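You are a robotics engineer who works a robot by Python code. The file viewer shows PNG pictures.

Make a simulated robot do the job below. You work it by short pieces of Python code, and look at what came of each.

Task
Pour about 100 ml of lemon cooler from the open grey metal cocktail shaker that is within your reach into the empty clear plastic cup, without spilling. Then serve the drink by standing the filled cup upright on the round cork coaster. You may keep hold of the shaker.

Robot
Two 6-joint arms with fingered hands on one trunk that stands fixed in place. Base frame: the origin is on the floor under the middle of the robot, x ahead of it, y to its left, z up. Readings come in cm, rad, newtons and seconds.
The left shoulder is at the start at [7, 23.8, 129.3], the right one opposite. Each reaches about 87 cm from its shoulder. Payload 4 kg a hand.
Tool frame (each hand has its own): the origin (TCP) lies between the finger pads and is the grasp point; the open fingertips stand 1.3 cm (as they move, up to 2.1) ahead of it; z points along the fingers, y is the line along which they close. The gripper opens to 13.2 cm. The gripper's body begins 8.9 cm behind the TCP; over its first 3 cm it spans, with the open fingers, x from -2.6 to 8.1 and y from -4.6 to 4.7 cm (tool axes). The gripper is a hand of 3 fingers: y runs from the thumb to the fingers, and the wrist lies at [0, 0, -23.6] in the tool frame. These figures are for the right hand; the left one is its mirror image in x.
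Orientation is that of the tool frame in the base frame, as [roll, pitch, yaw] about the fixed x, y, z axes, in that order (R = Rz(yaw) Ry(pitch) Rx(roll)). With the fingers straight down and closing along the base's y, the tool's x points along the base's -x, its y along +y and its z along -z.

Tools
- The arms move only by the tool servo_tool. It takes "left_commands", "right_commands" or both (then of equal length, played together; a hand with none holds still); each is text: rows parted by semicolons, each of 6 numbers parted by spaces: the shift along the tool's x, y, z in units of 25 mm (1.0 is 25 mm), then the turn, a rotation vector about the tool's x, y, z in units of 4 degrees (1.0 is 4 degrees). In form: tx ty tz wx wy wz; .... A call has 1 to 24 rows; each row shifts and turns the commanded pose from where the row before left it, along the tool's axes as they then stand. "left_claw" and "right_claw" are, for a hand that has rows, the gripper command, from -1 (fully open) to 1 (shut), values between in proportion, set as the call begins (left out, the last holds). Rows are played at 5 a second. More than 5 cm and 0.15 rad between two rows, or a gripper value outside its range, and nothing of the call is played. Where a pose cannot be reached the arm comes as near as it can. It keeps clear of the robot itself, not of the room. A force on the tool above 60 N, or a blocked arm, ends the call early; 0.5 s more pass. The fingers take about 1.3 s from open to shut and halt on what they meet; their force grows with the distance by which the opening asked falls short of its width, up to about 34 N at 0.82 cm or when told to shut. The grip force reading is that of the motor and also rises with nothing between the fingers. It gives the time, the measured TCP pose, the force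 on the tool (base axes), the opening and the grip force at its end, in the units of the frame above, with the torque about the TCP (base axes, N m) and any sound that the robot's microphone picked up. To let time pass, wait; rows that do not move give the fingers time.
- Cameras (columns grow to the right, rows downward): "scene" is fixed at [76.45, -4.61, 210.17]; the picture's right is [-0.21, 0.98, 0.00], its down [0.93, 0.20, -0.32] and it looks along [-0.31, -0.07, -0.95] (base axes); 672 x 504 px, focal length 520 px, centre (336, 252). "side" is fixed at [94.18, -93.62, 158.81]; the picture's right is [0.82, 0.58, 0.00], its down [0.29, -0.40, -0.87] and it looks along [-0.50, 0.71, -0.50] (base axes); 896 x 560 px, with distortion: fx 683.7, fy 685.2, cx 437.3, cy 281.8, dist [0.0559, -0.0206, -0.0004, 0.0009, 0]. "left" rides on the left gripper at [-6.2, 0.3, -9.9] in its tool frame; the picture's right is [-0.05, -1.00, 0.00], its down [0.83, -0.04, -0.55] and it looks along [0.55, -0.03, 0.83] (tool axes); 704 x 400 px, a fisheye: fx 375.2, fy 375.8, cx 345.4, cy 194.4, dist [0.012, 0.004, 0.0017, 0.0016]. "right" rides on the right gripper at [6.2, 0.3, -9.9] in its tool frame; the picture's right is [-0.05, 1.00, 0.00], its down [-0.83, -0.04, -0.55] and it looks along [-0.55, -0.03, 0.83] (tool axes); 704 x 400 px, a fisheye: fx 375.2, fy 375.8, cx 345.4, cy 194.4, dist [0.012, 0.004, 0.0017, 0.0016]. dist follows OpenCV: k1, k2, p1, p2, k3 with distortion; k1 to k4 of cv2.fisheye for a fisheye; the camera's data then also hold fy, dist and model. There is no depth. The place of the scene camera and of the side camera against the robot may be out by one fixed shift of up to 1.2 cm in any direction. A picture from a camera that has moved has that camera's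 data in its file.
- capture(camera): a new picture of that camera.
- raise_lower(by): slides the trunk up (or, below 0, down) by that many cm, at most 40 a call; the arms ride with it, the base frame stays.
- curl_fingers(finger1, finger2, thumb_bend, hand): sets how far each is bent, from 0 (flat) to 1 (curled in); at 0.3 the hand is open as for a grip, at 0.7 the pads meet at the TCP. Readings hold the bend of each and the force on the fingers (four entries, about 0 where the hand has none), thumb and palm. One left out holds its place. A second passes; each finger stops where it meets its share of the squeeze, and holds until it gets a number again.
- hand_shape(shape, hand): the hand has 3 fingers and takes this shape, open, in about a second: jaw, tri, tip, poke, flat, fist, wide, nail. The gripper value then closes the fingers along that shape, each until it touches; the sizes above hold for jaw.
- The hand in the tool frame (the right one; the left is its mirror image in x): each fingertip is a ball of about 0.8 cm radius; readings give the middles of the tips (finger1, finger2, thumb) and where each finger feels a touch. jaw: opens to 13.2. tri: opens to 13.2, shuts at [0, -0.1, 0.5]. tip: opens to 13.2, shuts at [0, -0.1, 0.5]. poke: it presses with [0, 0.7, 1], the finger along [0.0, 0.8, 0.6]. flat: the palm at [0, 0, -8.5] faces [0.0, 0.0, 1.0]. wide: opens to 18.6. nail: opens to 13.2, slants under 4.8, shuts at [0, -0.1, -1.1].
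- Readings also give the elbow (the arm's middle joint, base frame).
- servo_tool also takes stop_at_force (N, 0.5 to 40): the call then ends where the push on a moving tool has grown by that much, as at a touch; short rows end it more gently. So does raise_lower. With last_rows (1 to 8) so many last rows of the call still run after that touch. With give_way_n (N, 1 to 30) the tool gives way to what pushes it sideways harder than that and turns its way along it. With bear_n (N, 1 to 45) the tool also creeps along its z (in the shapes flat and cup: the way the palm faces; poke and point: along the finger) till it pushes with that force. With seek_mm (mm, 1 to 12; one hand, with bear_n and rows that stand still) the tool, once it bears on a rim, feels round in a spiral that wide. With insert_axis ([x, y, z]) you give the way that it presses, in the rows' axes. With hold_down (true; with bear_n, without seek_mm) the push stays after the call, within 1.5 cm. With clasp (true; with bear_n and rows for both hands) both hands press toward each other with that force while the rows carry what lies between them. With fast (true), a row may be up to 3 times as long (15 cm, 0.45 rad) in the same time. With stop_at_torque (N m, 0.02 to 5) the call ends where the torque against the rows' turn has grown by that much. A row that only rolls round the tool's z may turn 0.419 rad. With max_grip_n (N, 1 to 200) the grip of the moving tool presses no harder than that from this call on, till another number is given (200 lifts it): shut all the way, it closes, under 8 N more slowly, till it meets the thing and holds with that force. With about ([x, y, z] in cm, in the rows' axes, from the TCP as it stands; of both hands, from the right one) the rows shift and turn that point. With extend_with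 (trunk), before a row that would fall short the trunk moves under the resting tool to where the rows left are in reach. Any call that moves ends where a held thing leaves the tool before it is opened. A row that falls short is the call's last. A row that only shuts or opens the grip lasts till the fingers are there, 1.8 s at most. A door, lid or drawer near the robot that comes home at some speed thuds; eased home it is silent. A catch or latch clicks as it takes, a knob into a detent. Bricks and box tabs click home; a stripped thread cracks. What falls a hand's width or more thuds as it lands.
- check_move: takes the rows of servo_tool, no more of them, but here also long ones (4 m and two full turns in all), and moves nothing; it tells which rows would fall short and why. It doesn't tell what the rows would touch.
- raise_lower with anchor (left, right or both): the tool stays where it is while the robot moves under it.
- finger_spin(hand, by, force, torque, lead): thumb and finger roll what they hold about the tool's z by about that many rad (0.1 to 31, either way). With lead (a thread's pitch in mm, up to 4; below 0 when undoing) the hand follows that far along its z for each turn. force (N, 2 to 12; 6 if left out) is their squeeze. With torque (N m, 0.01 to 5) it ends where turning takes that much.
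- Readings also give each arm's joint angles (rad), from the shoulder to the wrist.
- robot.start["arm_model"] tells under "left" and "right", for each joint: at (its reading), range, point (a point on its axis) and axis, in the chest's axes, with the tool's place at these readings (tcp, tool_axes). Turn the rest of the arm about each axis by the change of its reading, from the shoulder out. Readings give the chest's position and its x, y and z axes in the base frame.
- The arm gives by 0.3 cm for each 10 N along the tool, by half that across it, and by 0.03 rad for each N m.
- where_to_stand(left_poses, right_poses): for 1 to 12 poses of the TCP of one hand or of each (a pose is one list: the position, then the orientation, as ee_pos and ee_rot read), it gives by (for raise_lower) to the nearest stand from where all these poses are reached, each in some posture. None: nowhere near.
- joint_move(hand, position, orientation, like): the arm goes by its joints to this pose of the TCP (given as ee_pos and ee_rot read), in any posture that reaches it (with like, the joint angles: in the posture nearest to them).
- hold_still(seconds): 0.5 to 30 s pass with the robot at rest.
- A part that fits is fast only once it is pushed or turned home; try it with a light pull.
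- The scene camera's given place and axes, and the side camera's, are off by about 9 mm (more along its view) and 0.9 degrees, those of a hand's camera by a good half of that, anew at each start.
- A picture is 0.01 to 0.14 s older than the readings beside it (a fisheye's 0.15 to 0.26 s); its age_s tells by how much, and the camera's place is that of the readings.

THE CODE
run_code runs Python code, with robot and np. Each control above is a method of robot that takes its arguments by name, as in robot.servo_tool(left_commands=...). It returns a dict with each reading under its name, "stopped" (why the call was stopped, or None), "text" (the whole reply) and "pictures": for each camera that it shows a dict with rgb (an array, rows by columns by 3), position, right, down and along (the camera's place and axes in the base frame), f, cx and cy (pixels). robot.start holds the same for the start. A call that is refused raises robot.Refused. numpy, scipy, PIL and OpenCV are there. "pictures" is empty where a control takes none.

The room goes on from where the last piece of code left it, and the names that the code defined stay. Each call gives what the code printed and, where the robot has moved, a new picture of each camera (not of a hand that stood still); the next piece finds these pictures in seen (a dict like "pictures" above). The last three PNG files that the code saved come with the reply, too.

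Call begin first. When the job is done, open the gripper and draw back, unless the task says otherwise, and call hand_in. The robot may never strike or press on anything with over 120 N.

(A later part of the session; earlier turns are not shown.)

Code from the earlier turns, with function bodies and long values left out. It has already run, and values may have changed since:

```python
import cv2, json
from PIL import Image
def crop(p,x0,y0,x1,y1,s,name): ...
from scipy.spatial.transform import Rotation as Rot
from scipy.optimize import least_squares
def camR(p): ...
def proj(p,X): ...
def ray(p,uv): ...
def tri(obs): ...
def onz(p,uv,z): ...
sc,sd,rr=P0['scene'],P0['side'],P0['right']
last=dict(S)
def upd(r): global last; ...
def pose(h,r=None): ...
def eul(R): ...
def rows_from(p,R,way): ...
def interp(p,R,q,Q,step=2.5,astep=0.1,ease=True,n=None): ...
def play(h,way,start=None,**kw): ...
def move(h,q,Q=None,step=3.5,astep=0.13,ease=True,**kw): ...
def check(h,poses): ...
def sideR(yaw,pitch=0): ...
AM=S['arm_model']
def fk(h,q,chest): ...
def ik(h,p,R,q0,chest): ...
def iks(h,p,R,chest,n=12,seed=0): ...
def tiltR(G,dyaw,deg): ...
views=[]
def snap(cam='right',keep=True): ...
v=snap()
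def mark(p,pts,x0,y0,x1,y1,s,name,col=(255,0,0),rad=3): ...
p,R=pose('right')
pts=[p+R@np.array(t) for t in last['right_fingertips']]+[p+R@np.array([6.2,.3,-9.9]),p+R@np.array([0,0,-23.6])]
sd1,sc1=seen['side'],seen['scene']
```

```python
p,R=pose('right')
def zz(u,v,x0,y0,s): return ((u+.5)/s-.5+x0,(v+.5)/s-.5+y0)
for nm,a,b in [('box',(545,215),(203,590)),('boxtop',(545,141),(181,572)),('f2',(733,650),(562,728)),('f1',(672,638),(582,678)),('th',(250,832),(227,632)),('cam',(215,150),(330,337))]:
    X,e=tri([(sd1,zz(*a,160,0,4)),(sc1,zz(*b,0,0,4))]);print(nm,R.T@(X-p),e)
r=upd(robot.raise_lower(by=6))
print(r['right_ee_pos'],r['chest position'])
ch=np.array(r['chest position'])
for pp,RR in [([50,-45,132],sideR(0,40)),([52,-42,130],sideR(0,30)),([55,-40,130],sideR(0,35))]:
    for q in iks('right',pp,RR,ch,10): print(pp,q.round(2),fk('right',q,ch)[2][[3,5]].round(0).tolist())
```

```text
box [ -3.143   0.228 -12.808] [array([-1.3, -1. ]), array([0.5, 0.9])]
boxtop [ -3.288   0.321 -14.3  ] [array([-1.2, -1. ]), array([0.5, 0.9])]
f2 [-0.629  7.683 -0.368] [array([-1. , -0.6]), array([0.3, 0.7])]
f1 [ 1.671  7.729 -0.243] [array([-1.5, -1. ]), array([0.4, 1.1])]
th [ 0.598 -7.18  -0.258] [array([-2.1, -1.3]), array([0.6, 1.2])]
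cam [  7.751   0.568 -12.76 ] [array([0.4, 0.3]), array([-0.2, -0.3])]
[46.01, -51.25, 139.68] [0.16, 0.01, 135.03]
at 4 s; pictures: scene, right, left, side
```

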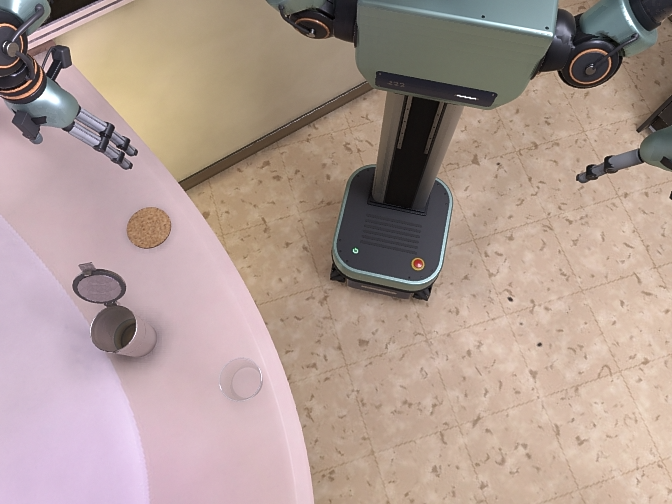

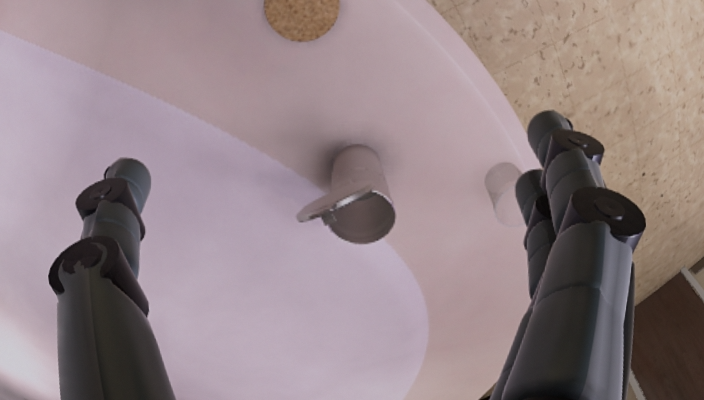

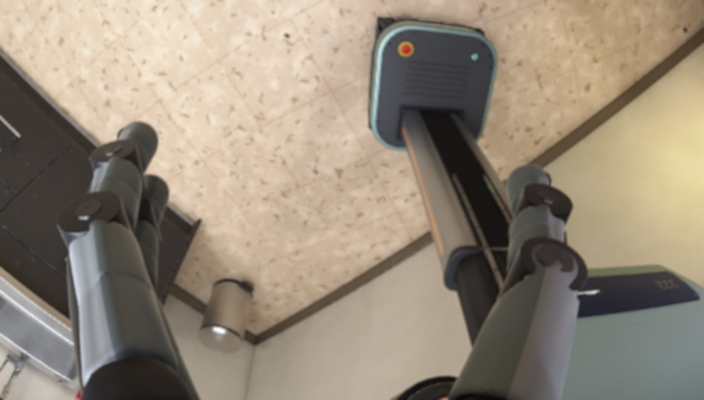

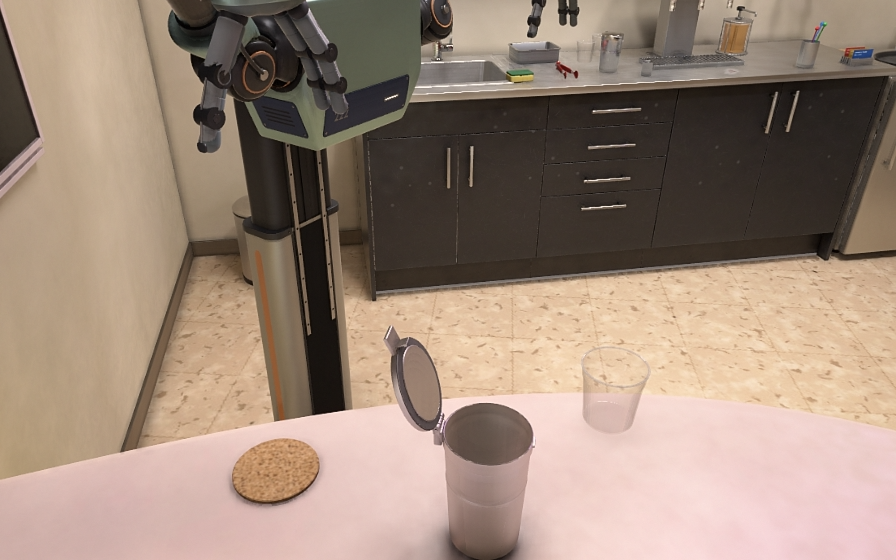

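```python
views.append(('right',seen['right']))
for zc in (135,145):
  ch=np.array([.2,0,zc]);print(zc)
  for pp,RR in [([60,-42,136],sideR(0,30)),([58,-38,138],sideR(0,25)),([68,-49,129],sideR(-10,50)),([72,-25,116],sideR(0,50)),([46,-55,115],sideR(-40,55))]:
    for q in iks('right',pp,RR,ch,10): print(pp,q.round(2),fk('right',q,ch)[2][[3,5]].round(0).tolist())
```

```text
135
[60, -42, 136] [ 0.04  2.13  0.    2.    1.36 -0.48  2.45] [[9.0, -51.0, 152.0], [40.0, -42.0, 148.0]]
[60, -42, 136] [ 0.71  1.01  0.    2.    0.93 -1.48  1.93] [[21.0, -51.0, 124.0], [40.0, -42.0, 148.0]]
[60, -42, 136] [ 0.71  1.01  0.    2.   -2.21  1.48 -1.21] [[21.0, -51.0, 124.0], [40.0, -42.0, 148.0]]
[58, -38, 138] [ 0.12  2.14  0.    2.16  1.09 -0.53  2.76] [[8.0, -51.0, 153.0], [37.0, -38.0, 148.0]]
[58, -38, 138] [ 0.7   1.    0.    2.16  0.87 -1.5   2.06] [[21.0, -51.0, 124.0], [37.0, -38.0, 148.0]]
[58, -38, 138] [ 0.7   1.    0.    2.16 -2.27  1.5  -1.08] [[21.0, -51.0, 124.0], [37.0, -38.0, 148.0]]
[68, -49, 129] [-0.53  2.55  0.    1.39  2.51 -0.49  1.7 ] [[23.0, -42.0, 156.0], [53.0, -46.0, 147.0]]
[68, -49, 129] [ 1.04  0.59  0.    1.39  0.45 -1.76  1.58] [[32.0, -42.0, 124.0], [53.0, -46.0, 147.0]]
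[68, -49, 129] [ 1.04  0.59  0.    1.39 -2.69  1.76 -1.56] [[32.0, -42.0, 124.0], [53.0, -46.0, 147.0]]
[72, -25, 116] [ 0.79  0.04  0.    1.54  0.04 -1.63  1.57] [[32.0, -25.0, 115.0], [57.0, -25.0, 134.0]]
145
[60, -42, 136] [-0.11  1.89  0.    2.08  0.86 -0.53  2.71] [[11.0, -54.0, 155.0], [40.0, -42.0, 148.0]]
[60, -42, 136] [ 0.27  1.25  0.    2.08  0.9  -1.05  2.13] [[13.0, -54.0, 136.0], [40.0, -42.0, 148.0]]
[60, -42, 136] [ 0.27  1.25  0.    2.08 -2.24  1.05 -1.01] [[13.0, -54.0, 136.0], [40.0, -42.0, 148.0]]
[60, -42, 136] [-0.11  1.9   0.    2.08 -2.28  0.53 -0.43] [[11.0, -54.0, 155.0], [40.0, -42.0, 148.0]]
[58, -38, 138] [-0.01  1.8   0.    2.25  0.68 -0.69  2.83] [[10.0, -55.0, 152.0], [37.0, -38.0, 148.0]]
[58, -38, 138] [ 0.21  1.35  0.    2.25  0.77 -1.    2.38] [[11.0, -55.0, 139.0], [37.0, -38.0, 148.0]]
[58, -38, 138] [ 0.21  1.34  0.    2.25 -2.37  1.   -0.76] [[12.0, -55.0, 139.0], [37.0, -38.0, 148.0]]
[58, -38, 138] [-0.01  1.8   0.    2.25 -2.46  0.69 -0.3 ] [[10.0, -55.0, 152.0], [37.0, -38.0, 148.0]]
[68, -49, 129] [-0.69  2.51  0.    1.47  2.32 -0.28  1.87] [[26.0, -43.0, 163.0], [53.0, -46.0, 147.0]]
[68, -49, 129] [ 0.78  0.63  0.    1.47  0.52 -1.57  1.64] [[27.0, -43.0, 129.0], [53.0, -46.0, 147.0]]
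[68, -49, 129] [ 0.78  0.63  0.    1.46 -2.62  1.57 -1.5 ] [[27.0, -43.0, 129.0], [53.0, -46.0, 147.0]]
[72, -25, 116] [ 0.62  0.03  0.    1.48  0.03 -1.4   1.57] [[28.0, -25.0, 121.0], [57.0, -25.0, 134.0]]
at 4 s; pictures: none, as the robot has not moved
```

```python
upd(robot.raise_lower(by=10))
r=upd(robot.joint_move(hand='right',position=[60,-42,138],orientation=list(eul(sideR(0,30))),like=[0.35,1.15,0,2.08,0.9,-1.15,2.1]))
print(r['text'])
```

```text
time: 11.0
left_ee_pos: [31.35, 32.82, 144.92]
left_ee_rot: [-3.14, 0.0, -3.141]
left_force: [-0.8, 0.0, 0.0]
left_wrist_torque: [0.01, -0.01, -0.03]
left_opening: 13.21
left_grasp_force: 0.0
left_shape: jaw
left_bend: [0.3, 0.3, 0.3]
left_finger forces: [0.0, 0.0, 0.0, 0.1, 0.0, 0.0]
left_fingertips: [[-1.21, 7.41, 0.49], [1.24, 7.41, 0.4], [0.01, -7.55, 0.34]]
left_joint angles: [0.346, 2.56, 0.0, 2.18, -0.55, 1.396, -1.248]
left_elbow: [0.91, 41.11, 171.49]
right_ee_pos: [59.97, -41.98, 137.98]
right_ee_rot: [3.138, -1.051, 0.003]
right_force: [-0.6, 0.0, -0.6]
right_wrist_torque: [0.02, 0.05, -0.05]
right_opening: 13.21
right_grasp_force: 0.1
right_shape: jaw
right_bend: [0.3, 0.3, 0.3]
right_finger forces: [0.0, 0.0, 0.1, 0.0, 0.0, 0.1]
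right_fingertips: [[1.2, 7.39, 0.52], [-1.2, 7.51, 0.44], [0.06, -7.56, 0.31]]
right_joint angles: [0.34, 1.232, 0.0, 2.08, 0.925, -1.108, 2.108]
right_elbow: [13.46, -54.12, 136.21]
trunk travel left (down, up): [-89.9, 4.1]
chest position: [0.16, -0.12, 145.2]
chest axes: [[1.0, 0.0, -0.0013], [0.0, 1.0, 0.0005], [0.0013, -0.0005, 1.0]]
at 11 s; pictures: scene, right, left, side
```

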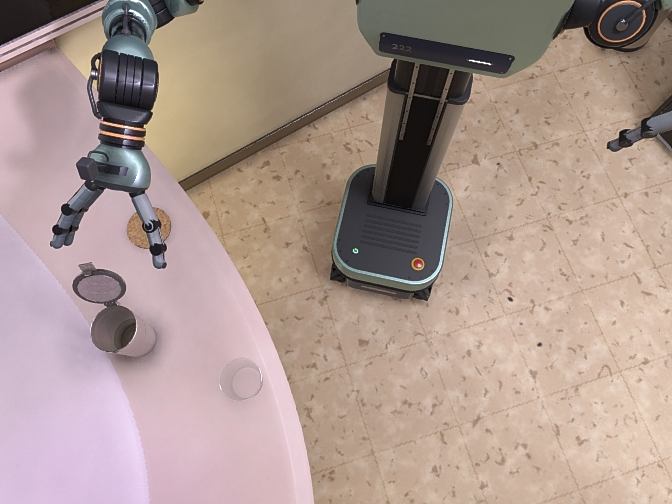

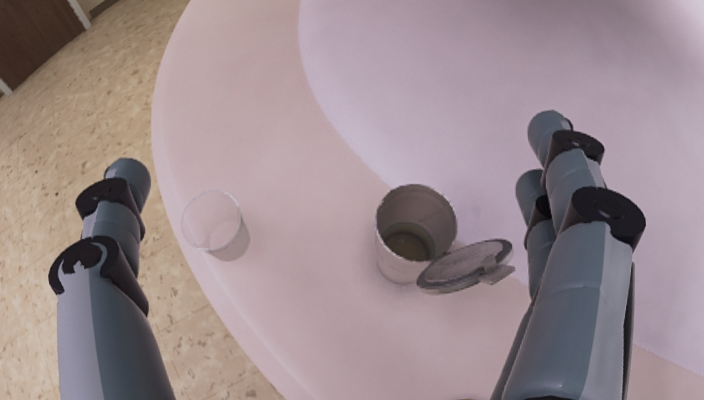

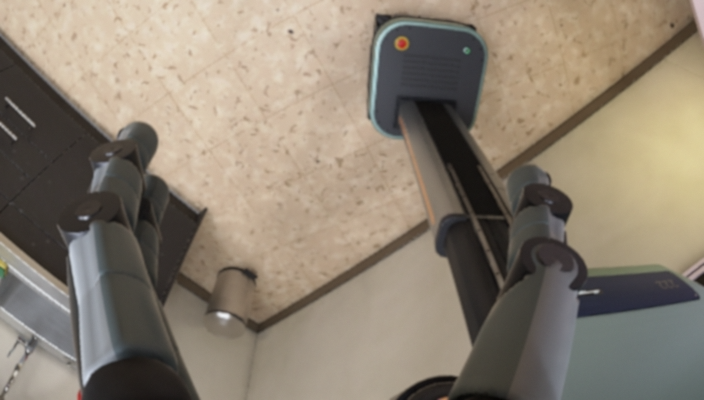

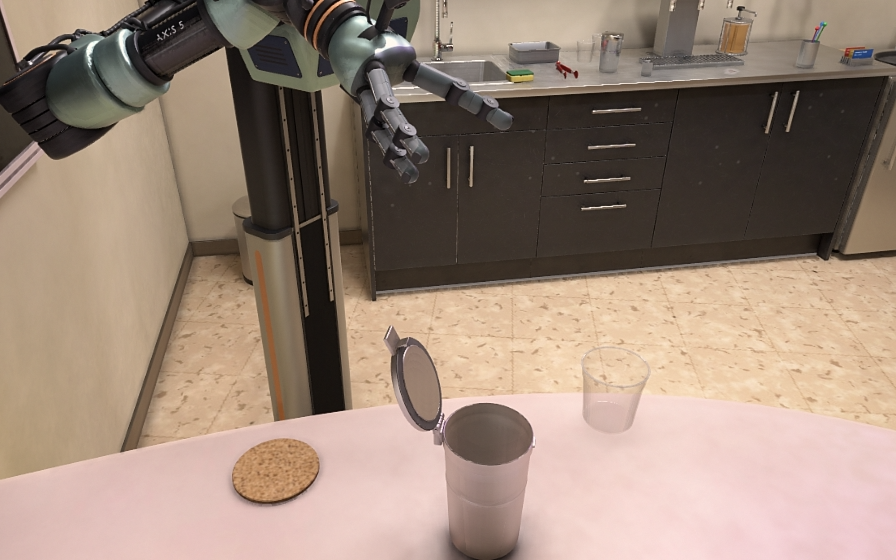

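```python
views.append(('right',seen['right']))
calib=[(dict(last),seen['scene'],seen['side'])]
def fixed():
    a=robot.capture(camera='scene')['pictures']['scene'];b=robot.capture(camera='side')['pictures']['side']
    upd(robot.hold_still(seconds=0.5));calib.append((dict(last),a,b));return a,b
check('right',[(np.array([68,-49,129.]),sideR(-10,50)),(np.array([68,-34,126.]),sideR(0,45)),(np.array([71,-25,114.]),sideR(0,48))])
move('right',[68,-49,129.],sideR(-10,50));v=snap();fixed();crop(v,200,60,520,340,3,'a.png')
move('right',[69,-36,126.],sideR(0,45));v=snap();fixed();crop(v,0,0,704,400,2,'b.png')
move('right',[71,-25,114.],sideR(0,48));v=snap();fixed();crop(v,200,60,520,340,3,'c.png')
```

```text
every row is in reach
right fingertips at the last pose, as now bent (base frame): [[72.2, -32.4, 114.4], [70.4, -32.4, 112.8], [71.2, -17.5, 113.7]]
right at [ 68.05 -48.84 128.92] err [ 0.05  0.16 -0.08] ang 0.64 F [-0.7, -0.9, 0.0] J [0.782, 0.632, 0.0, 1.468, 0.522, -1.578, 1.646] chest 145.19
right at [ 69.24 -36.14 125.98] err [ 0.24 -0.14 -0.02] ang 0.32 F [-0.6, 1.0, 0.0] J [0.641, 0.403, 0.0, 1.682, 0.394, -1.525, 1.613] chest 145.26
right at [ 70.92 -24.98 113.83] err [-0.08  0.02 -0.17] ang 0.18 F [0.2, 0.7, -0.1] J [0.527, 0.035, 0.0, 1.546, 0.035, -1.34, 1.571] chest 145.21
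at 20 s; pictures: scene, right, side, a.png, b.png, c.png
```

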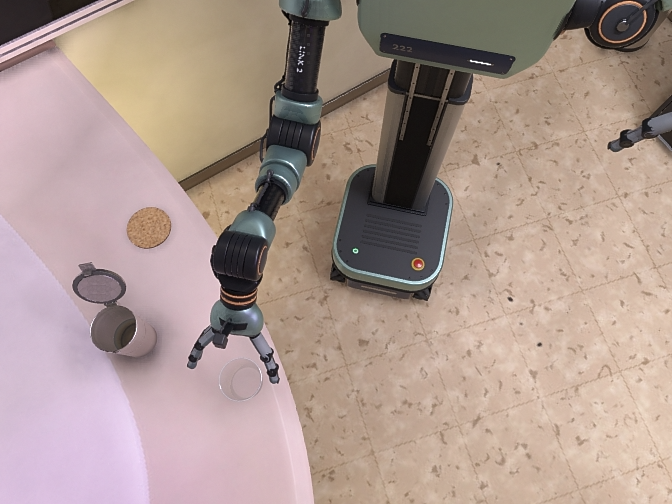

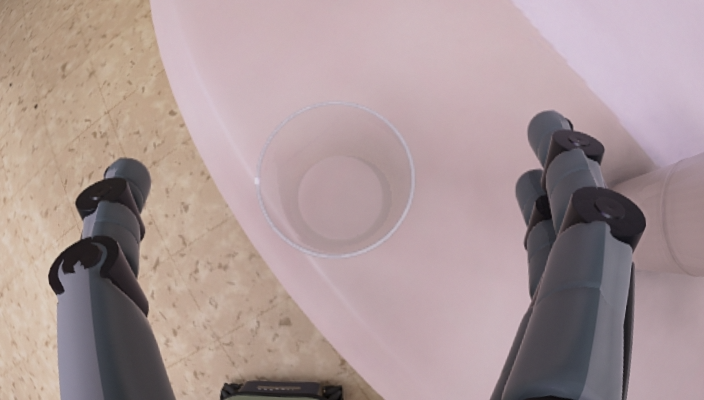

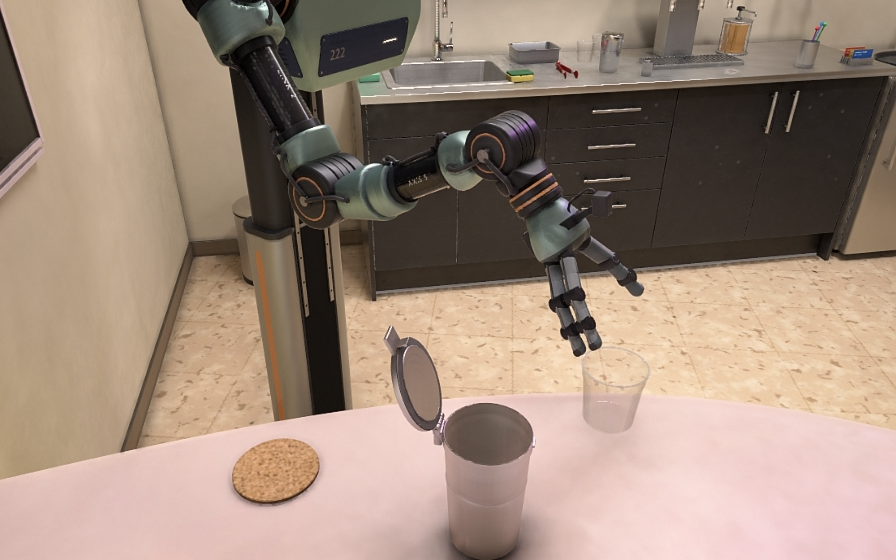

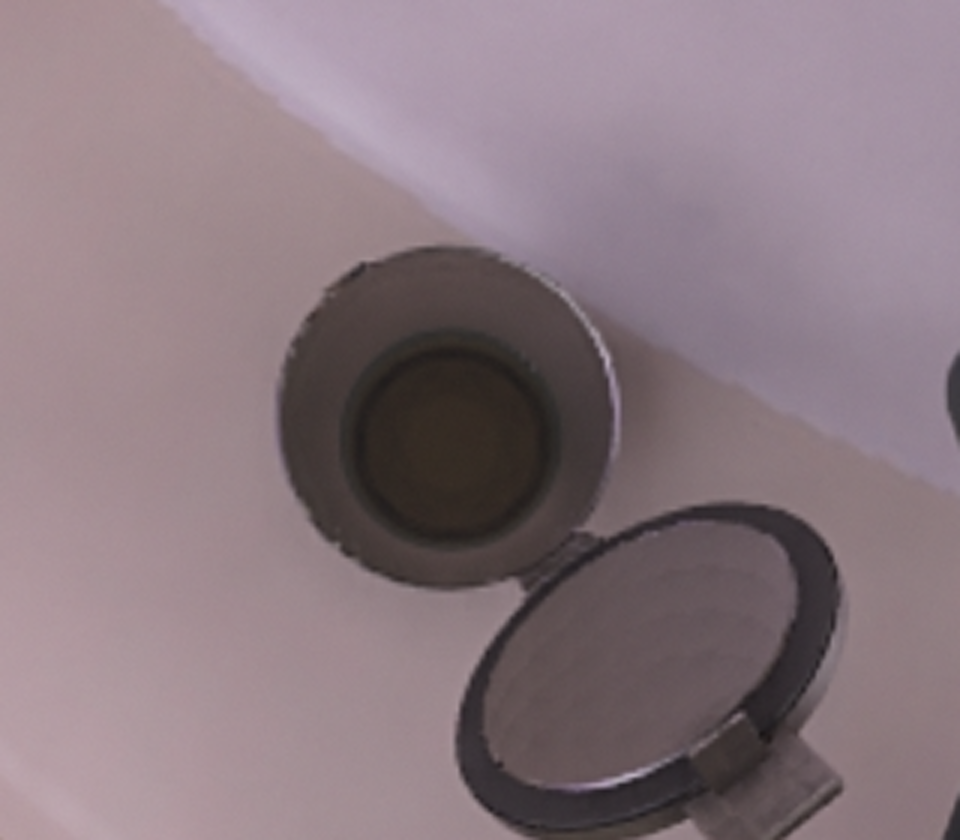

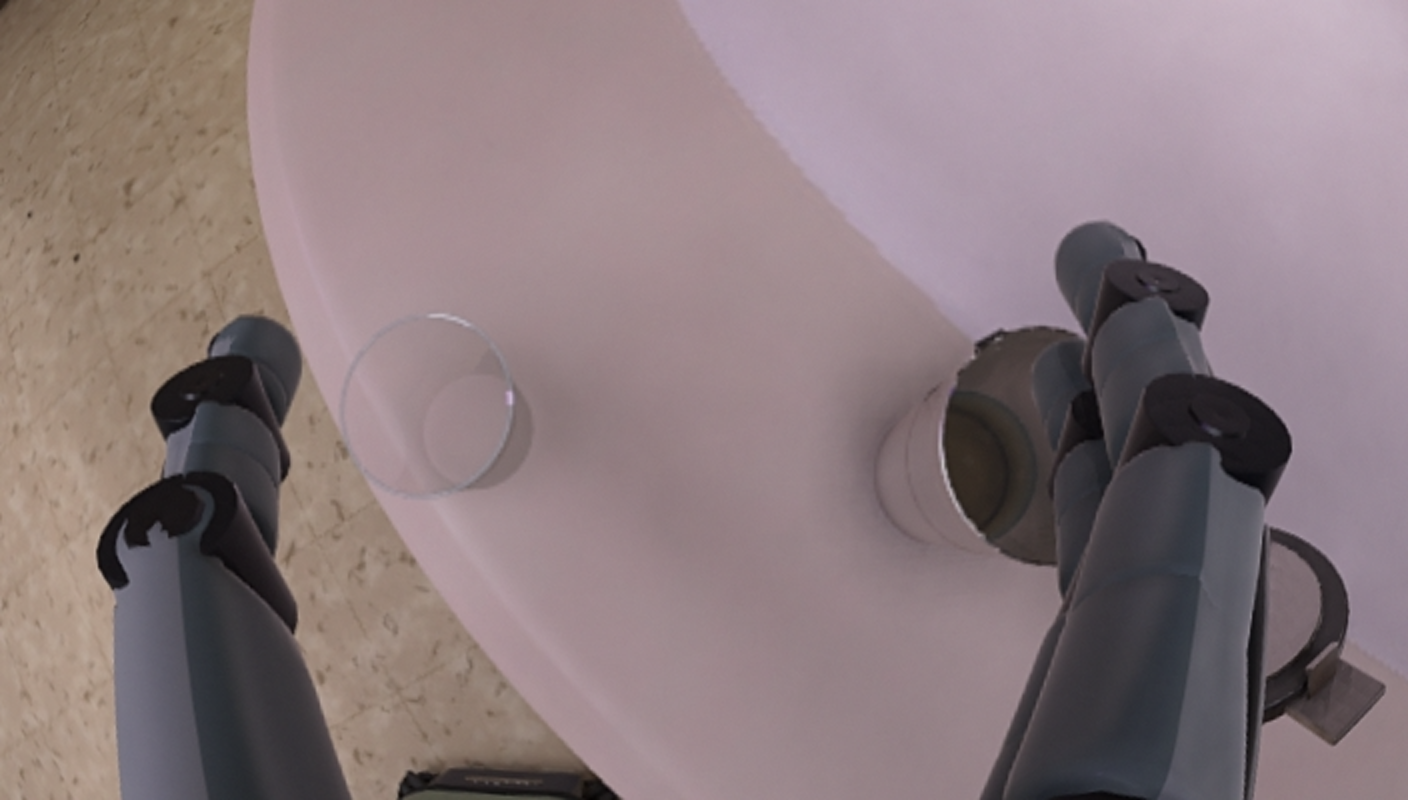

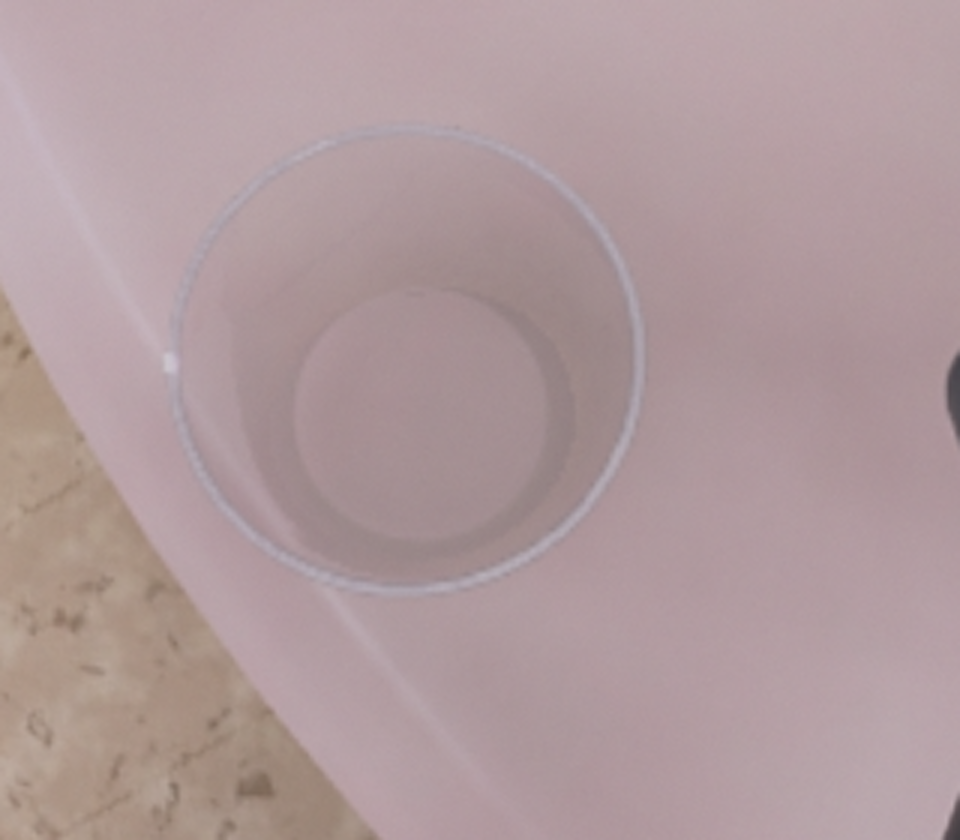

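```python
W=[(np.array([62,-24,113.]),sideR(0,20)),(np.array([61.5,-24,104.5]),sideR(0,3)),(np.array([55,-30,107.]),sideR(-20,5)),(np.array([56,-36,107.]),sideR(-45,5)),(np.array([43,-46,110.]),sideR(-65,30))]
check('right',W)
move('right',*W[0]);move('right',*W[1]);v=snap();fixed();crop(v,200,0,520,280,3,'a.png')
move('right',*W[2]);move('right',*W[3]);v=snap();fixed();crop(v,0,0,704,400,2,'b.png')
```

```text
every row is in reach
right fingertips at the last pose, as now bent (base frame): [[36.6, -50.1, 110.8], [36.1, -49.0, 108.7], [49.8, -43.1, 109.9]]
right at [ 61.92 -24.04 113.05] err [-0.08 -0.04  0.05] ang 0.15 F [-0.3, -0.8, -0.3] J [-0.033, 0.01, 0.0, 1.958, 0.003, -0.7, 1.581] chest 145.26
right at [ 61.7  -24.17 104.27] err [ 0.2  -0.17 -0.23] ang 0.3 F [0.3, 0.1, 0.6] J [-0.093, 0.009, 0.0, 1.52, 0.03, 0.094, 1.546] chest 145.26
right at [ 54.91 -29.84 107.01] err [-0.09  0.16  0.01] ang 0.14 F [-0.6, 0.3, -0.4] J [-0.272, -0.065, 0.0, 1.798, 1.639, 0.332, -0.108] chest 145.26
right at [ 56.11 -35.91 107.35] err [0.11 0.09 0.35] ang 0.26 F [0.8, 0.8, -0.9] J [-0.07, -0.131, 0.0, 1.609, 1.525, 0.778, -0.033] chest 145.26
at 28 s; pictures: scene, right, side, a.png, b.png
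```

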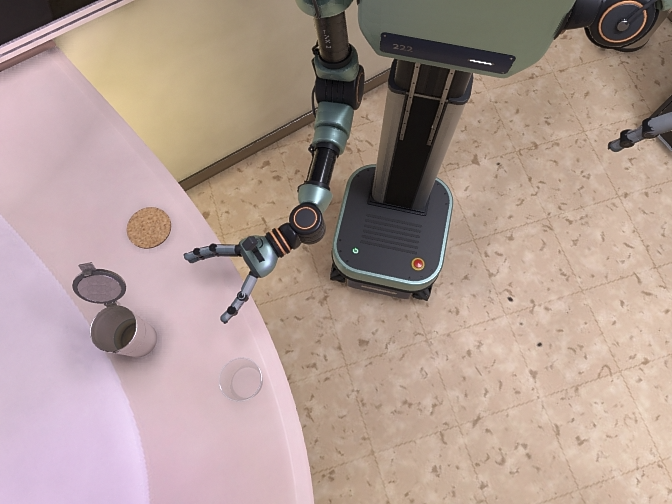

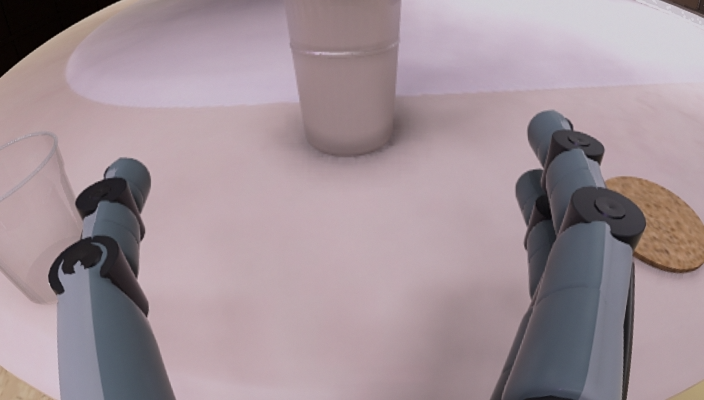

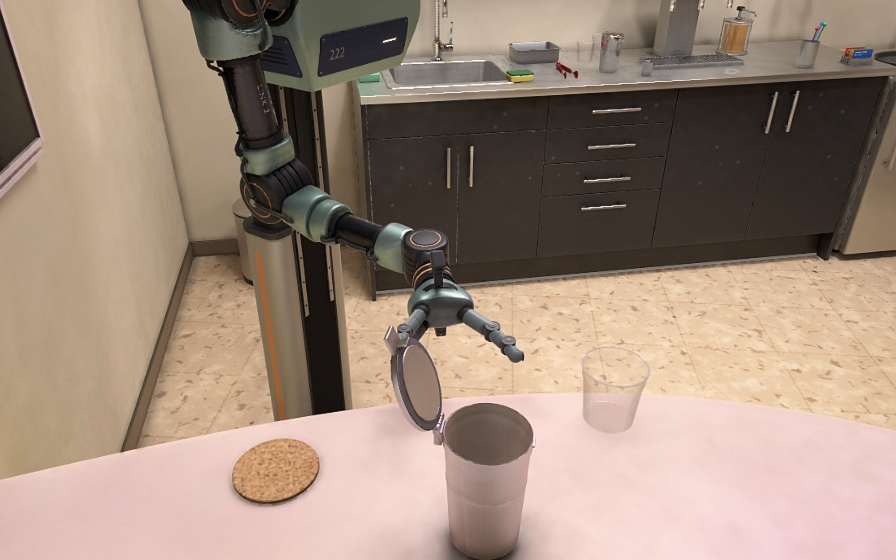

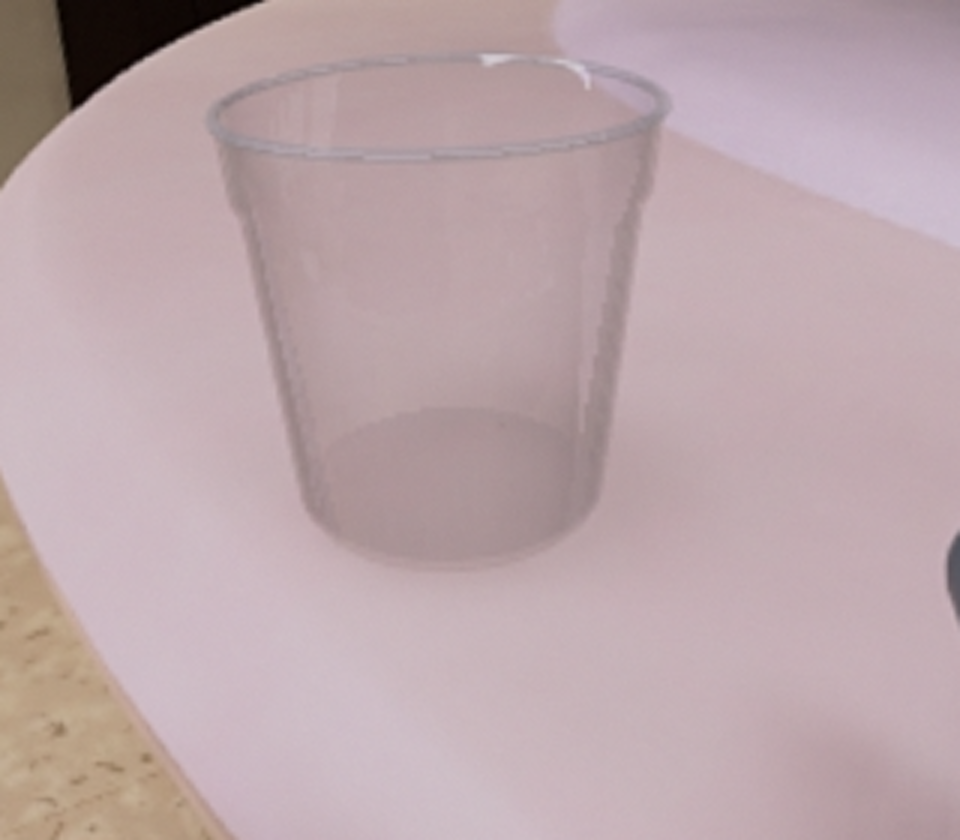

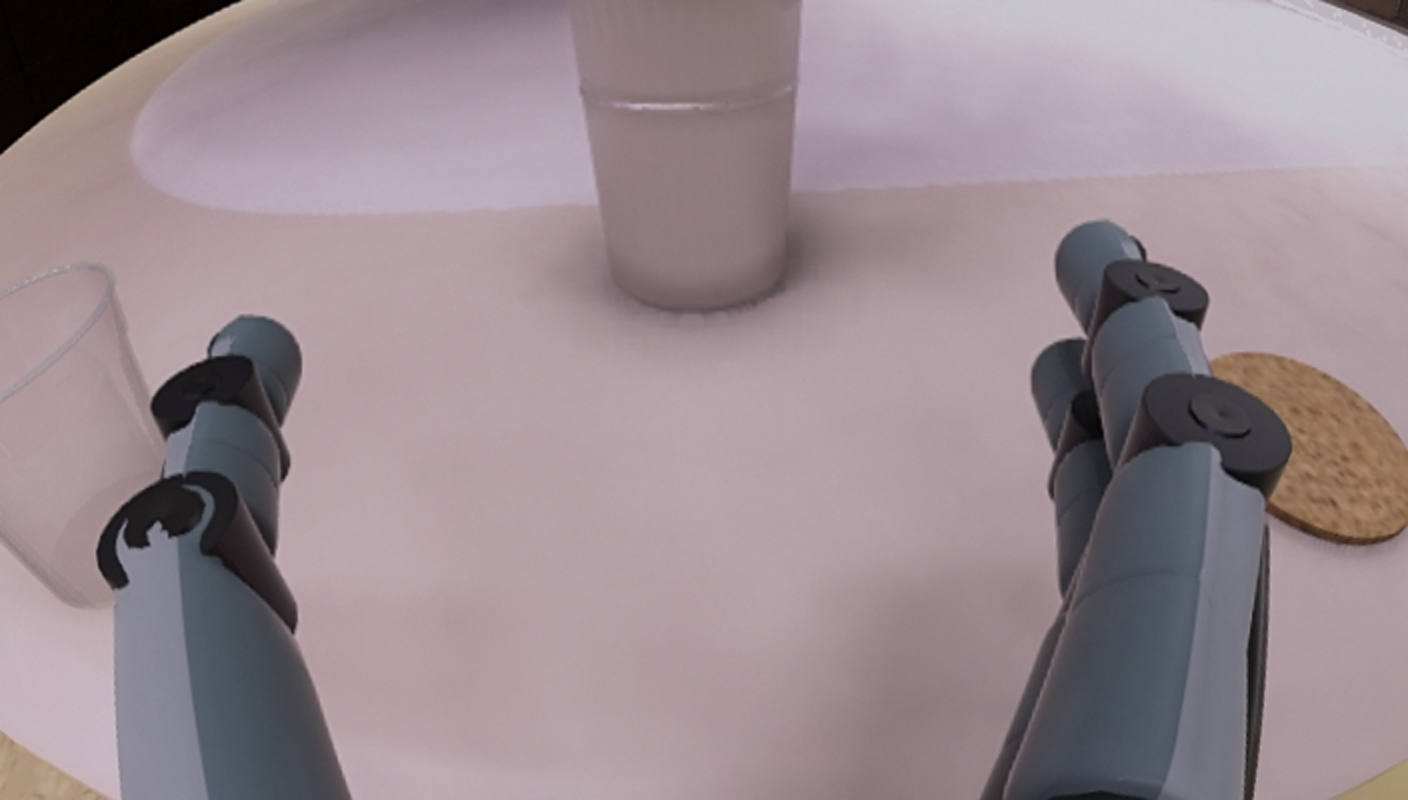

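```python
move('right',[55,-35,117.],sideR(-45,3));v=snap();fixed();crop(v,200,0,560,300,3,'a.png')
move('right',[43,-46,110.],sideR(-65,30));v=snap();fixed();crop(v,200,60,520,340,3,'b.png')
print(len(views))
```

```text
right at [ 55.52 -35.39 113.05] err [ 0.52 -0.39 -3.95] ang 0.72 F [-0.2, 0.7, -0.1] J [-0.094, -0.175, 0.0, 1.799, 1.628, 0.768, -0.26] chest 145.26
right at [ 42.72 -46.19 110.04] err [-0.28 -0.19  0.04] ang 0.27 F [-0.5, -0.2, -0.4] J [-0.215, 0.218, 0.0, 2.138, 2.393, 1.484, -0.445] chest 145.26
11
at 33 s; pictures: scene, right, side, a.png, b.png
```

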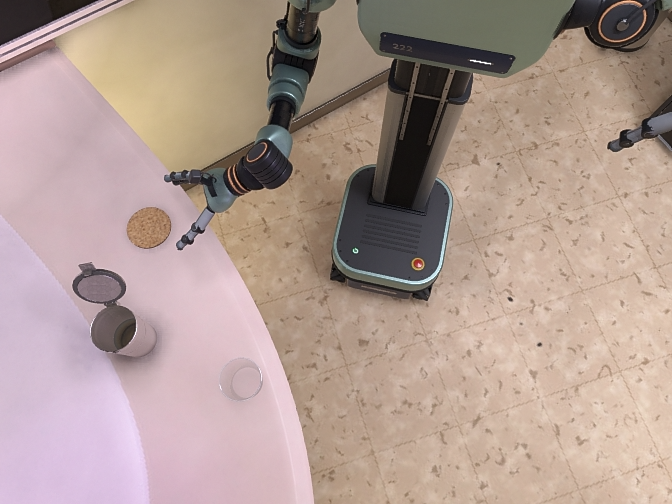

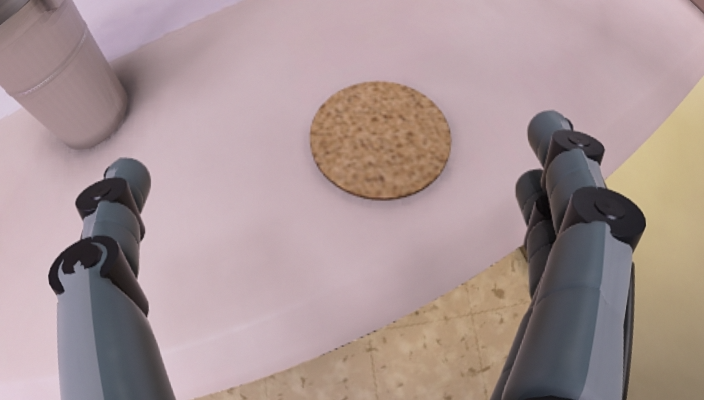

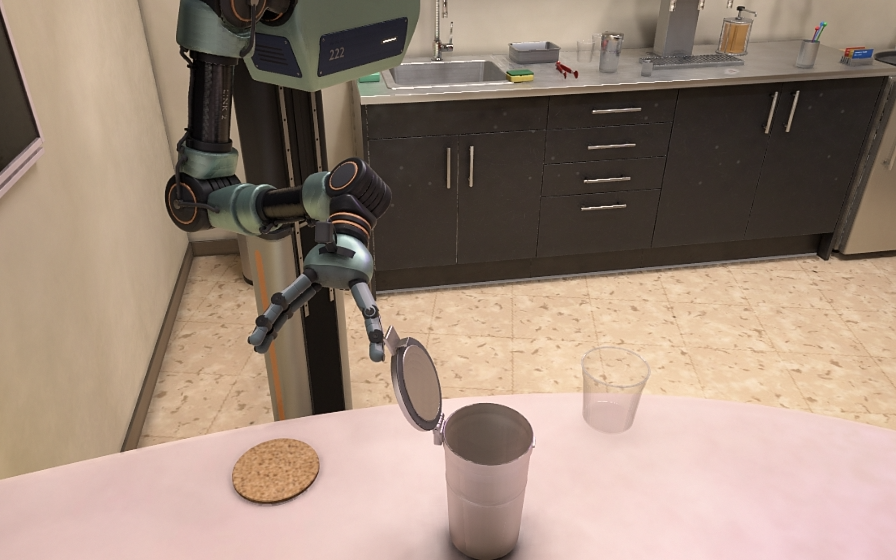

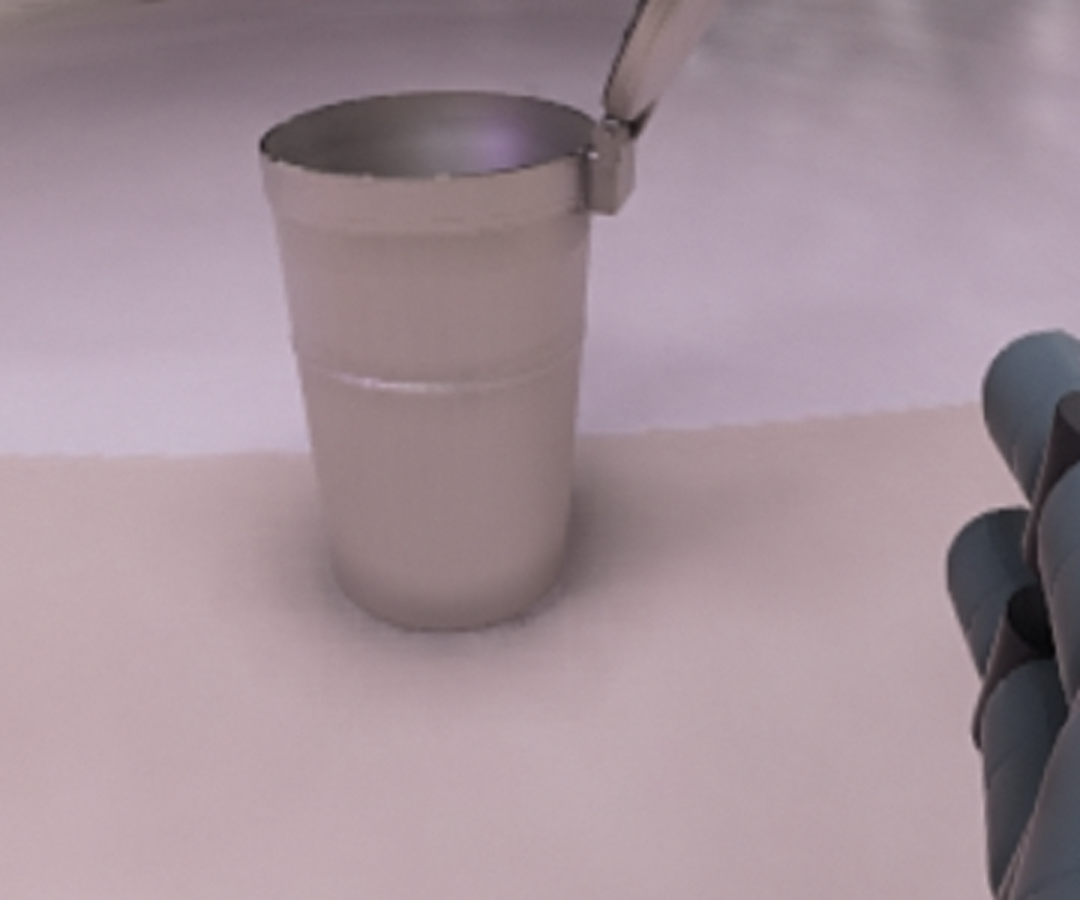

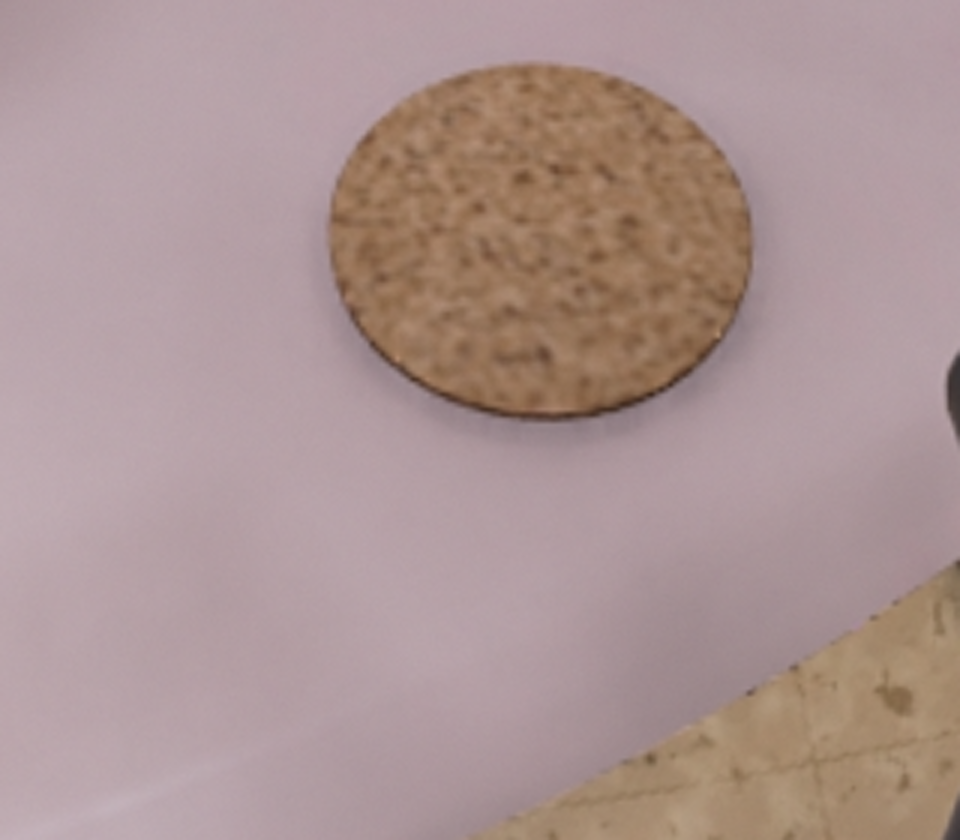

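```python
V={i:views[i] for i in range(len(views))};V['sc']=('scene',sc);V['sd']=('side',sd)
def Z(pts,x0=0,y0=0,s=1): return [zz(u,v,x0,y0,s) for u,v in pts]
obs=[('srim',4,Z([(277,415),(450,245),(621,415),(445,590)],200,60,3)),
('srim',9,Z([(260,150),(450,91),(420,179)],200,0,3)),
('srim',3,Z([(376,217),(413,184),(457,217)])),
('srim',1,Z([(803,495),(725,552)],0,0,2)),
('srim',0,Z([(425,755),(345,815)],200,40,3)),
('srim','sd',Z([(335,490),(510,372),(695,510),(525,621)],360,310,4)),
('srim','sc',Z([(160,570),(270,460),(347,540),(240,648)],50,190,4)),
('crim',6,Z([(172,360),(405,129),(640,360),(405,592)],200,60,3)),
('crim',7,Z([(212,122),(470,59),(667,103),(420,156)],200,0,3)),
('crim',5,Z([(342,412),(435,316),(512,400),(420,497)],0,0,2)),
('crim',3,Z([(181,222),(213,190),(241,219),(209,252)])),
('crim',0,Z([(872,680),(795,746),(810,641)],200,40,3)),
('crim',8,Z([(88,265),(112,282),(50,360)],0,0,2)),
('crim','sd',Z([(886,210),(1000,148),(1159,245),(1045,306)],360,310,4)),
('crim','sc',Z([(679,765),(768,672),(850,750),(760,843)],50,190,4)),
('coast',10,Z([(330,228),(535,63),(752,245),(548,412)],200,60,3)),
('coast',0,Z([(56,150),(160,54),(268,155),(165,260)],200,40,3)),
('coast',1,Z([(510,15),(595,100),(678,15)],0,0,2)),
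('coast',8,Z([(1255,352),(1355,539)],0,0,2)),
('coast','sc',Z([(308,165),(405,69),(484,140),(388,232)],50,190,4)),
('coast','sd',Z([(233,475),(283,438.5),(319,463),(270,501)])),
('cbot',6,Z([(294,412),(422,288),(548,412),(422,540)],200,60,3)),
('cbot',7,Z([(455,408)],200,0,3)),
('cbot',5,Z([(424,430),(478,374)],0,0,2)),
('liq',4,Z([(340,438),(450,328),(562,438),(450,550)],200,60,3)),
('liq',5,Z([(1036,460),(972,392)],0,0,2)),
('liq','sc',Z([(256,590)],50,190,4)),
('sbot',9,Z([(440,632),(345,592),(555,575)],200,0,3)),('sbot',8,Z([(695,310),(622,287),(775,284)],0,0,2)),('sbot',0,Z([(340,525)],200,40,3)),('sbot',1,Z([(715,326)],0,0,2)),('sbot','sc',Z([(427,595)],50,190,4)),
]
def corr(p,c):
    q=dict(p);M=camR(p);q['position']=p['position']+M.T@c[:3]
    M2=Rot.from_rotvec(c[3:]).as_matrix()@M;q['right'],q['down'],q['along']=M2;return q
TH=np.linspace(0,2*np.pi,361)
def circ(x,y,z,r,th=TH): return np.c_[x+r*np.cos(th),y+r*np.sin(th),z+0*th]
def cdist(p,C,pts):
    uv=proj(p,circ(*C));out=[]
    for q in pts:
        i=np.argmin(((uv[:-1]-q)**2).sum(1));t=uv[i+1]-uv[i];t/=np.linalg.norm(t)
        d=q-uv[i];out.append(d[0]*t[1]-d[1]*t[0])
    return out
def unpack(x):
    cams={'right':x[0:6],'scene':x[6:12],'side':x[12:18]};g=x[18:]
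    C={'srim':(g[0],g[1],g[2],g[3]),'liq':(g[0],g[1],g[4],g[5]),'sbot':(g[0],g[1],g[6],g[7]),'crim':(g[8],g[9],g[10],g[11]),'cbot':(g[8],g[9],g[12],g[13]),'coast':tuple(g[14:18])}
    return cams,C
def res(x):
    cams,C=unpack(x);r=[]
    for n,v,pts in obs:
        cam,p=V[v];r+=list(np.array(cdist(corr(p,cams[cam]),C[n],np.array(pts)))/0.6)
    for k,s in (('right',(.35,.006)),('scene',(.9,.012)),('side',(.9,.012))): r+=list(cams[k][:3]/s[0])+list(cams[k][3:]/s[1])
    return np.array(r)
x0=np.r_[np.zeros(18),68.2,-49.5,112.5,4.3,103,3.6,98.5,3.3,72,-24.8,106.5,3.9,99,3,43.3,-56,99,4.7]
s=least_squares(res,x0,loss='soft_l1',x_scale=np.r_[([.3]*3+[.005]*3)*3,[.3]*18])
cams,C=unpack(s.x)
for k in cams: print(k,cams[k][:3],np.degrees(cams[k][3:]))
sig=np.sqrt(np.diag(np.linalg.inv(s.jac.T@s.jac)));_,Cs=unpack(sig)
for k in C: print(k,np.array(C[k]),np.array(Cs[k]))
for n,v,pts in obs: print(n,v,np.round(cdist(corr(V[v][1],cams[V[v][0]]),C[n],np.array(pts)),1))
```

```text
right [0.403 0.21  0.205] [ 0.244 -0.718  0.262]
scene [-0.087  0.732  1.657] [0.01  0.333 0.251]
side [-0.199  0.222  0.93 ] [ 0.443  0.021 -0.3  ]
srim [ 68.572 -49.35  112.135   4.341] [0.033 0.035 0.058 0.021]
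liq [ 68.572 -49.35  103.001   3.69 ] [0.033 0.035 0.221 0.047]
sbot [ 68.572 -49.35   98.4     3.481] [0.033 0.035 0.093 0.077]
crim [ 72.103 -24.801 106.396   4.054] [0.039 0.041 0.066 0.014]
cbot [ 72.103 -24.801  98.414   3.077] [0.039 0.041 0.062 0.027]
coast [ 43.963 -55.933  98.654   4.957] [0.049 0.058 0.103 0.023]
srim 4 [ 0.5  0.5  0.1 -0.5]
srim 9 [-1.9 -0.5  0.1]
srim 3 [ 1.9  0.9 -1.2]
srim 1 [0.3 0.1]
srim 0 [-0.7  0.3]
srim sd [-0.   0.2 -0.1 -0. ]
srim sc [-0.3 -0.4  0.5 -0.3]
crim 6 [-0.2  0.   0.4 -0.3]
crim 7 [ 2.3  0.8 -1.2 -0.2]
crim 5 [-0.4 -0.7  0.4  1.6]
crim 3 [ 0.3  0.7 -1.7 -3.7]
crim 0 [ 0.1  0.5 -1. ]
crim 8 [-0.2  0.   0.5]
crim sd [-0.2  0.1 -0.2  0.4]
crim sc [ 0.1  0.3 -0.4  0.5]
coast 10 [0.7 0.1 0.  0.1]
coast 0 [ 0.1 -0.  -0.7 -0.6]
coast 1 [-0.  -0.6  0.6]
coast 8 [-1.  -0.6]
coast sc [ 0.2  0.1 -0.3 -0.1]
coast sd [0.1 0.1 0.3 0.1]
cbot 6 [-0.1  0.2  0.3  0.2]
cbot 7 [0.1]
cbot 5 [-0.4 -1.2]
liq 4 [-0.1  0.2  0.4 -0. ]
liq 5 [ 0.2 -2.1]
liq sc [0.]
sbot 9 [ 0.1 -1.3  1.8]
sbot 8 [ 0.1  0.2 -0.5]
sbot 0 [0.2]
sbot 1 [-0.2]
sbot sc [0.2]
at 33 s; pictures: none, as the robot has not moved
```

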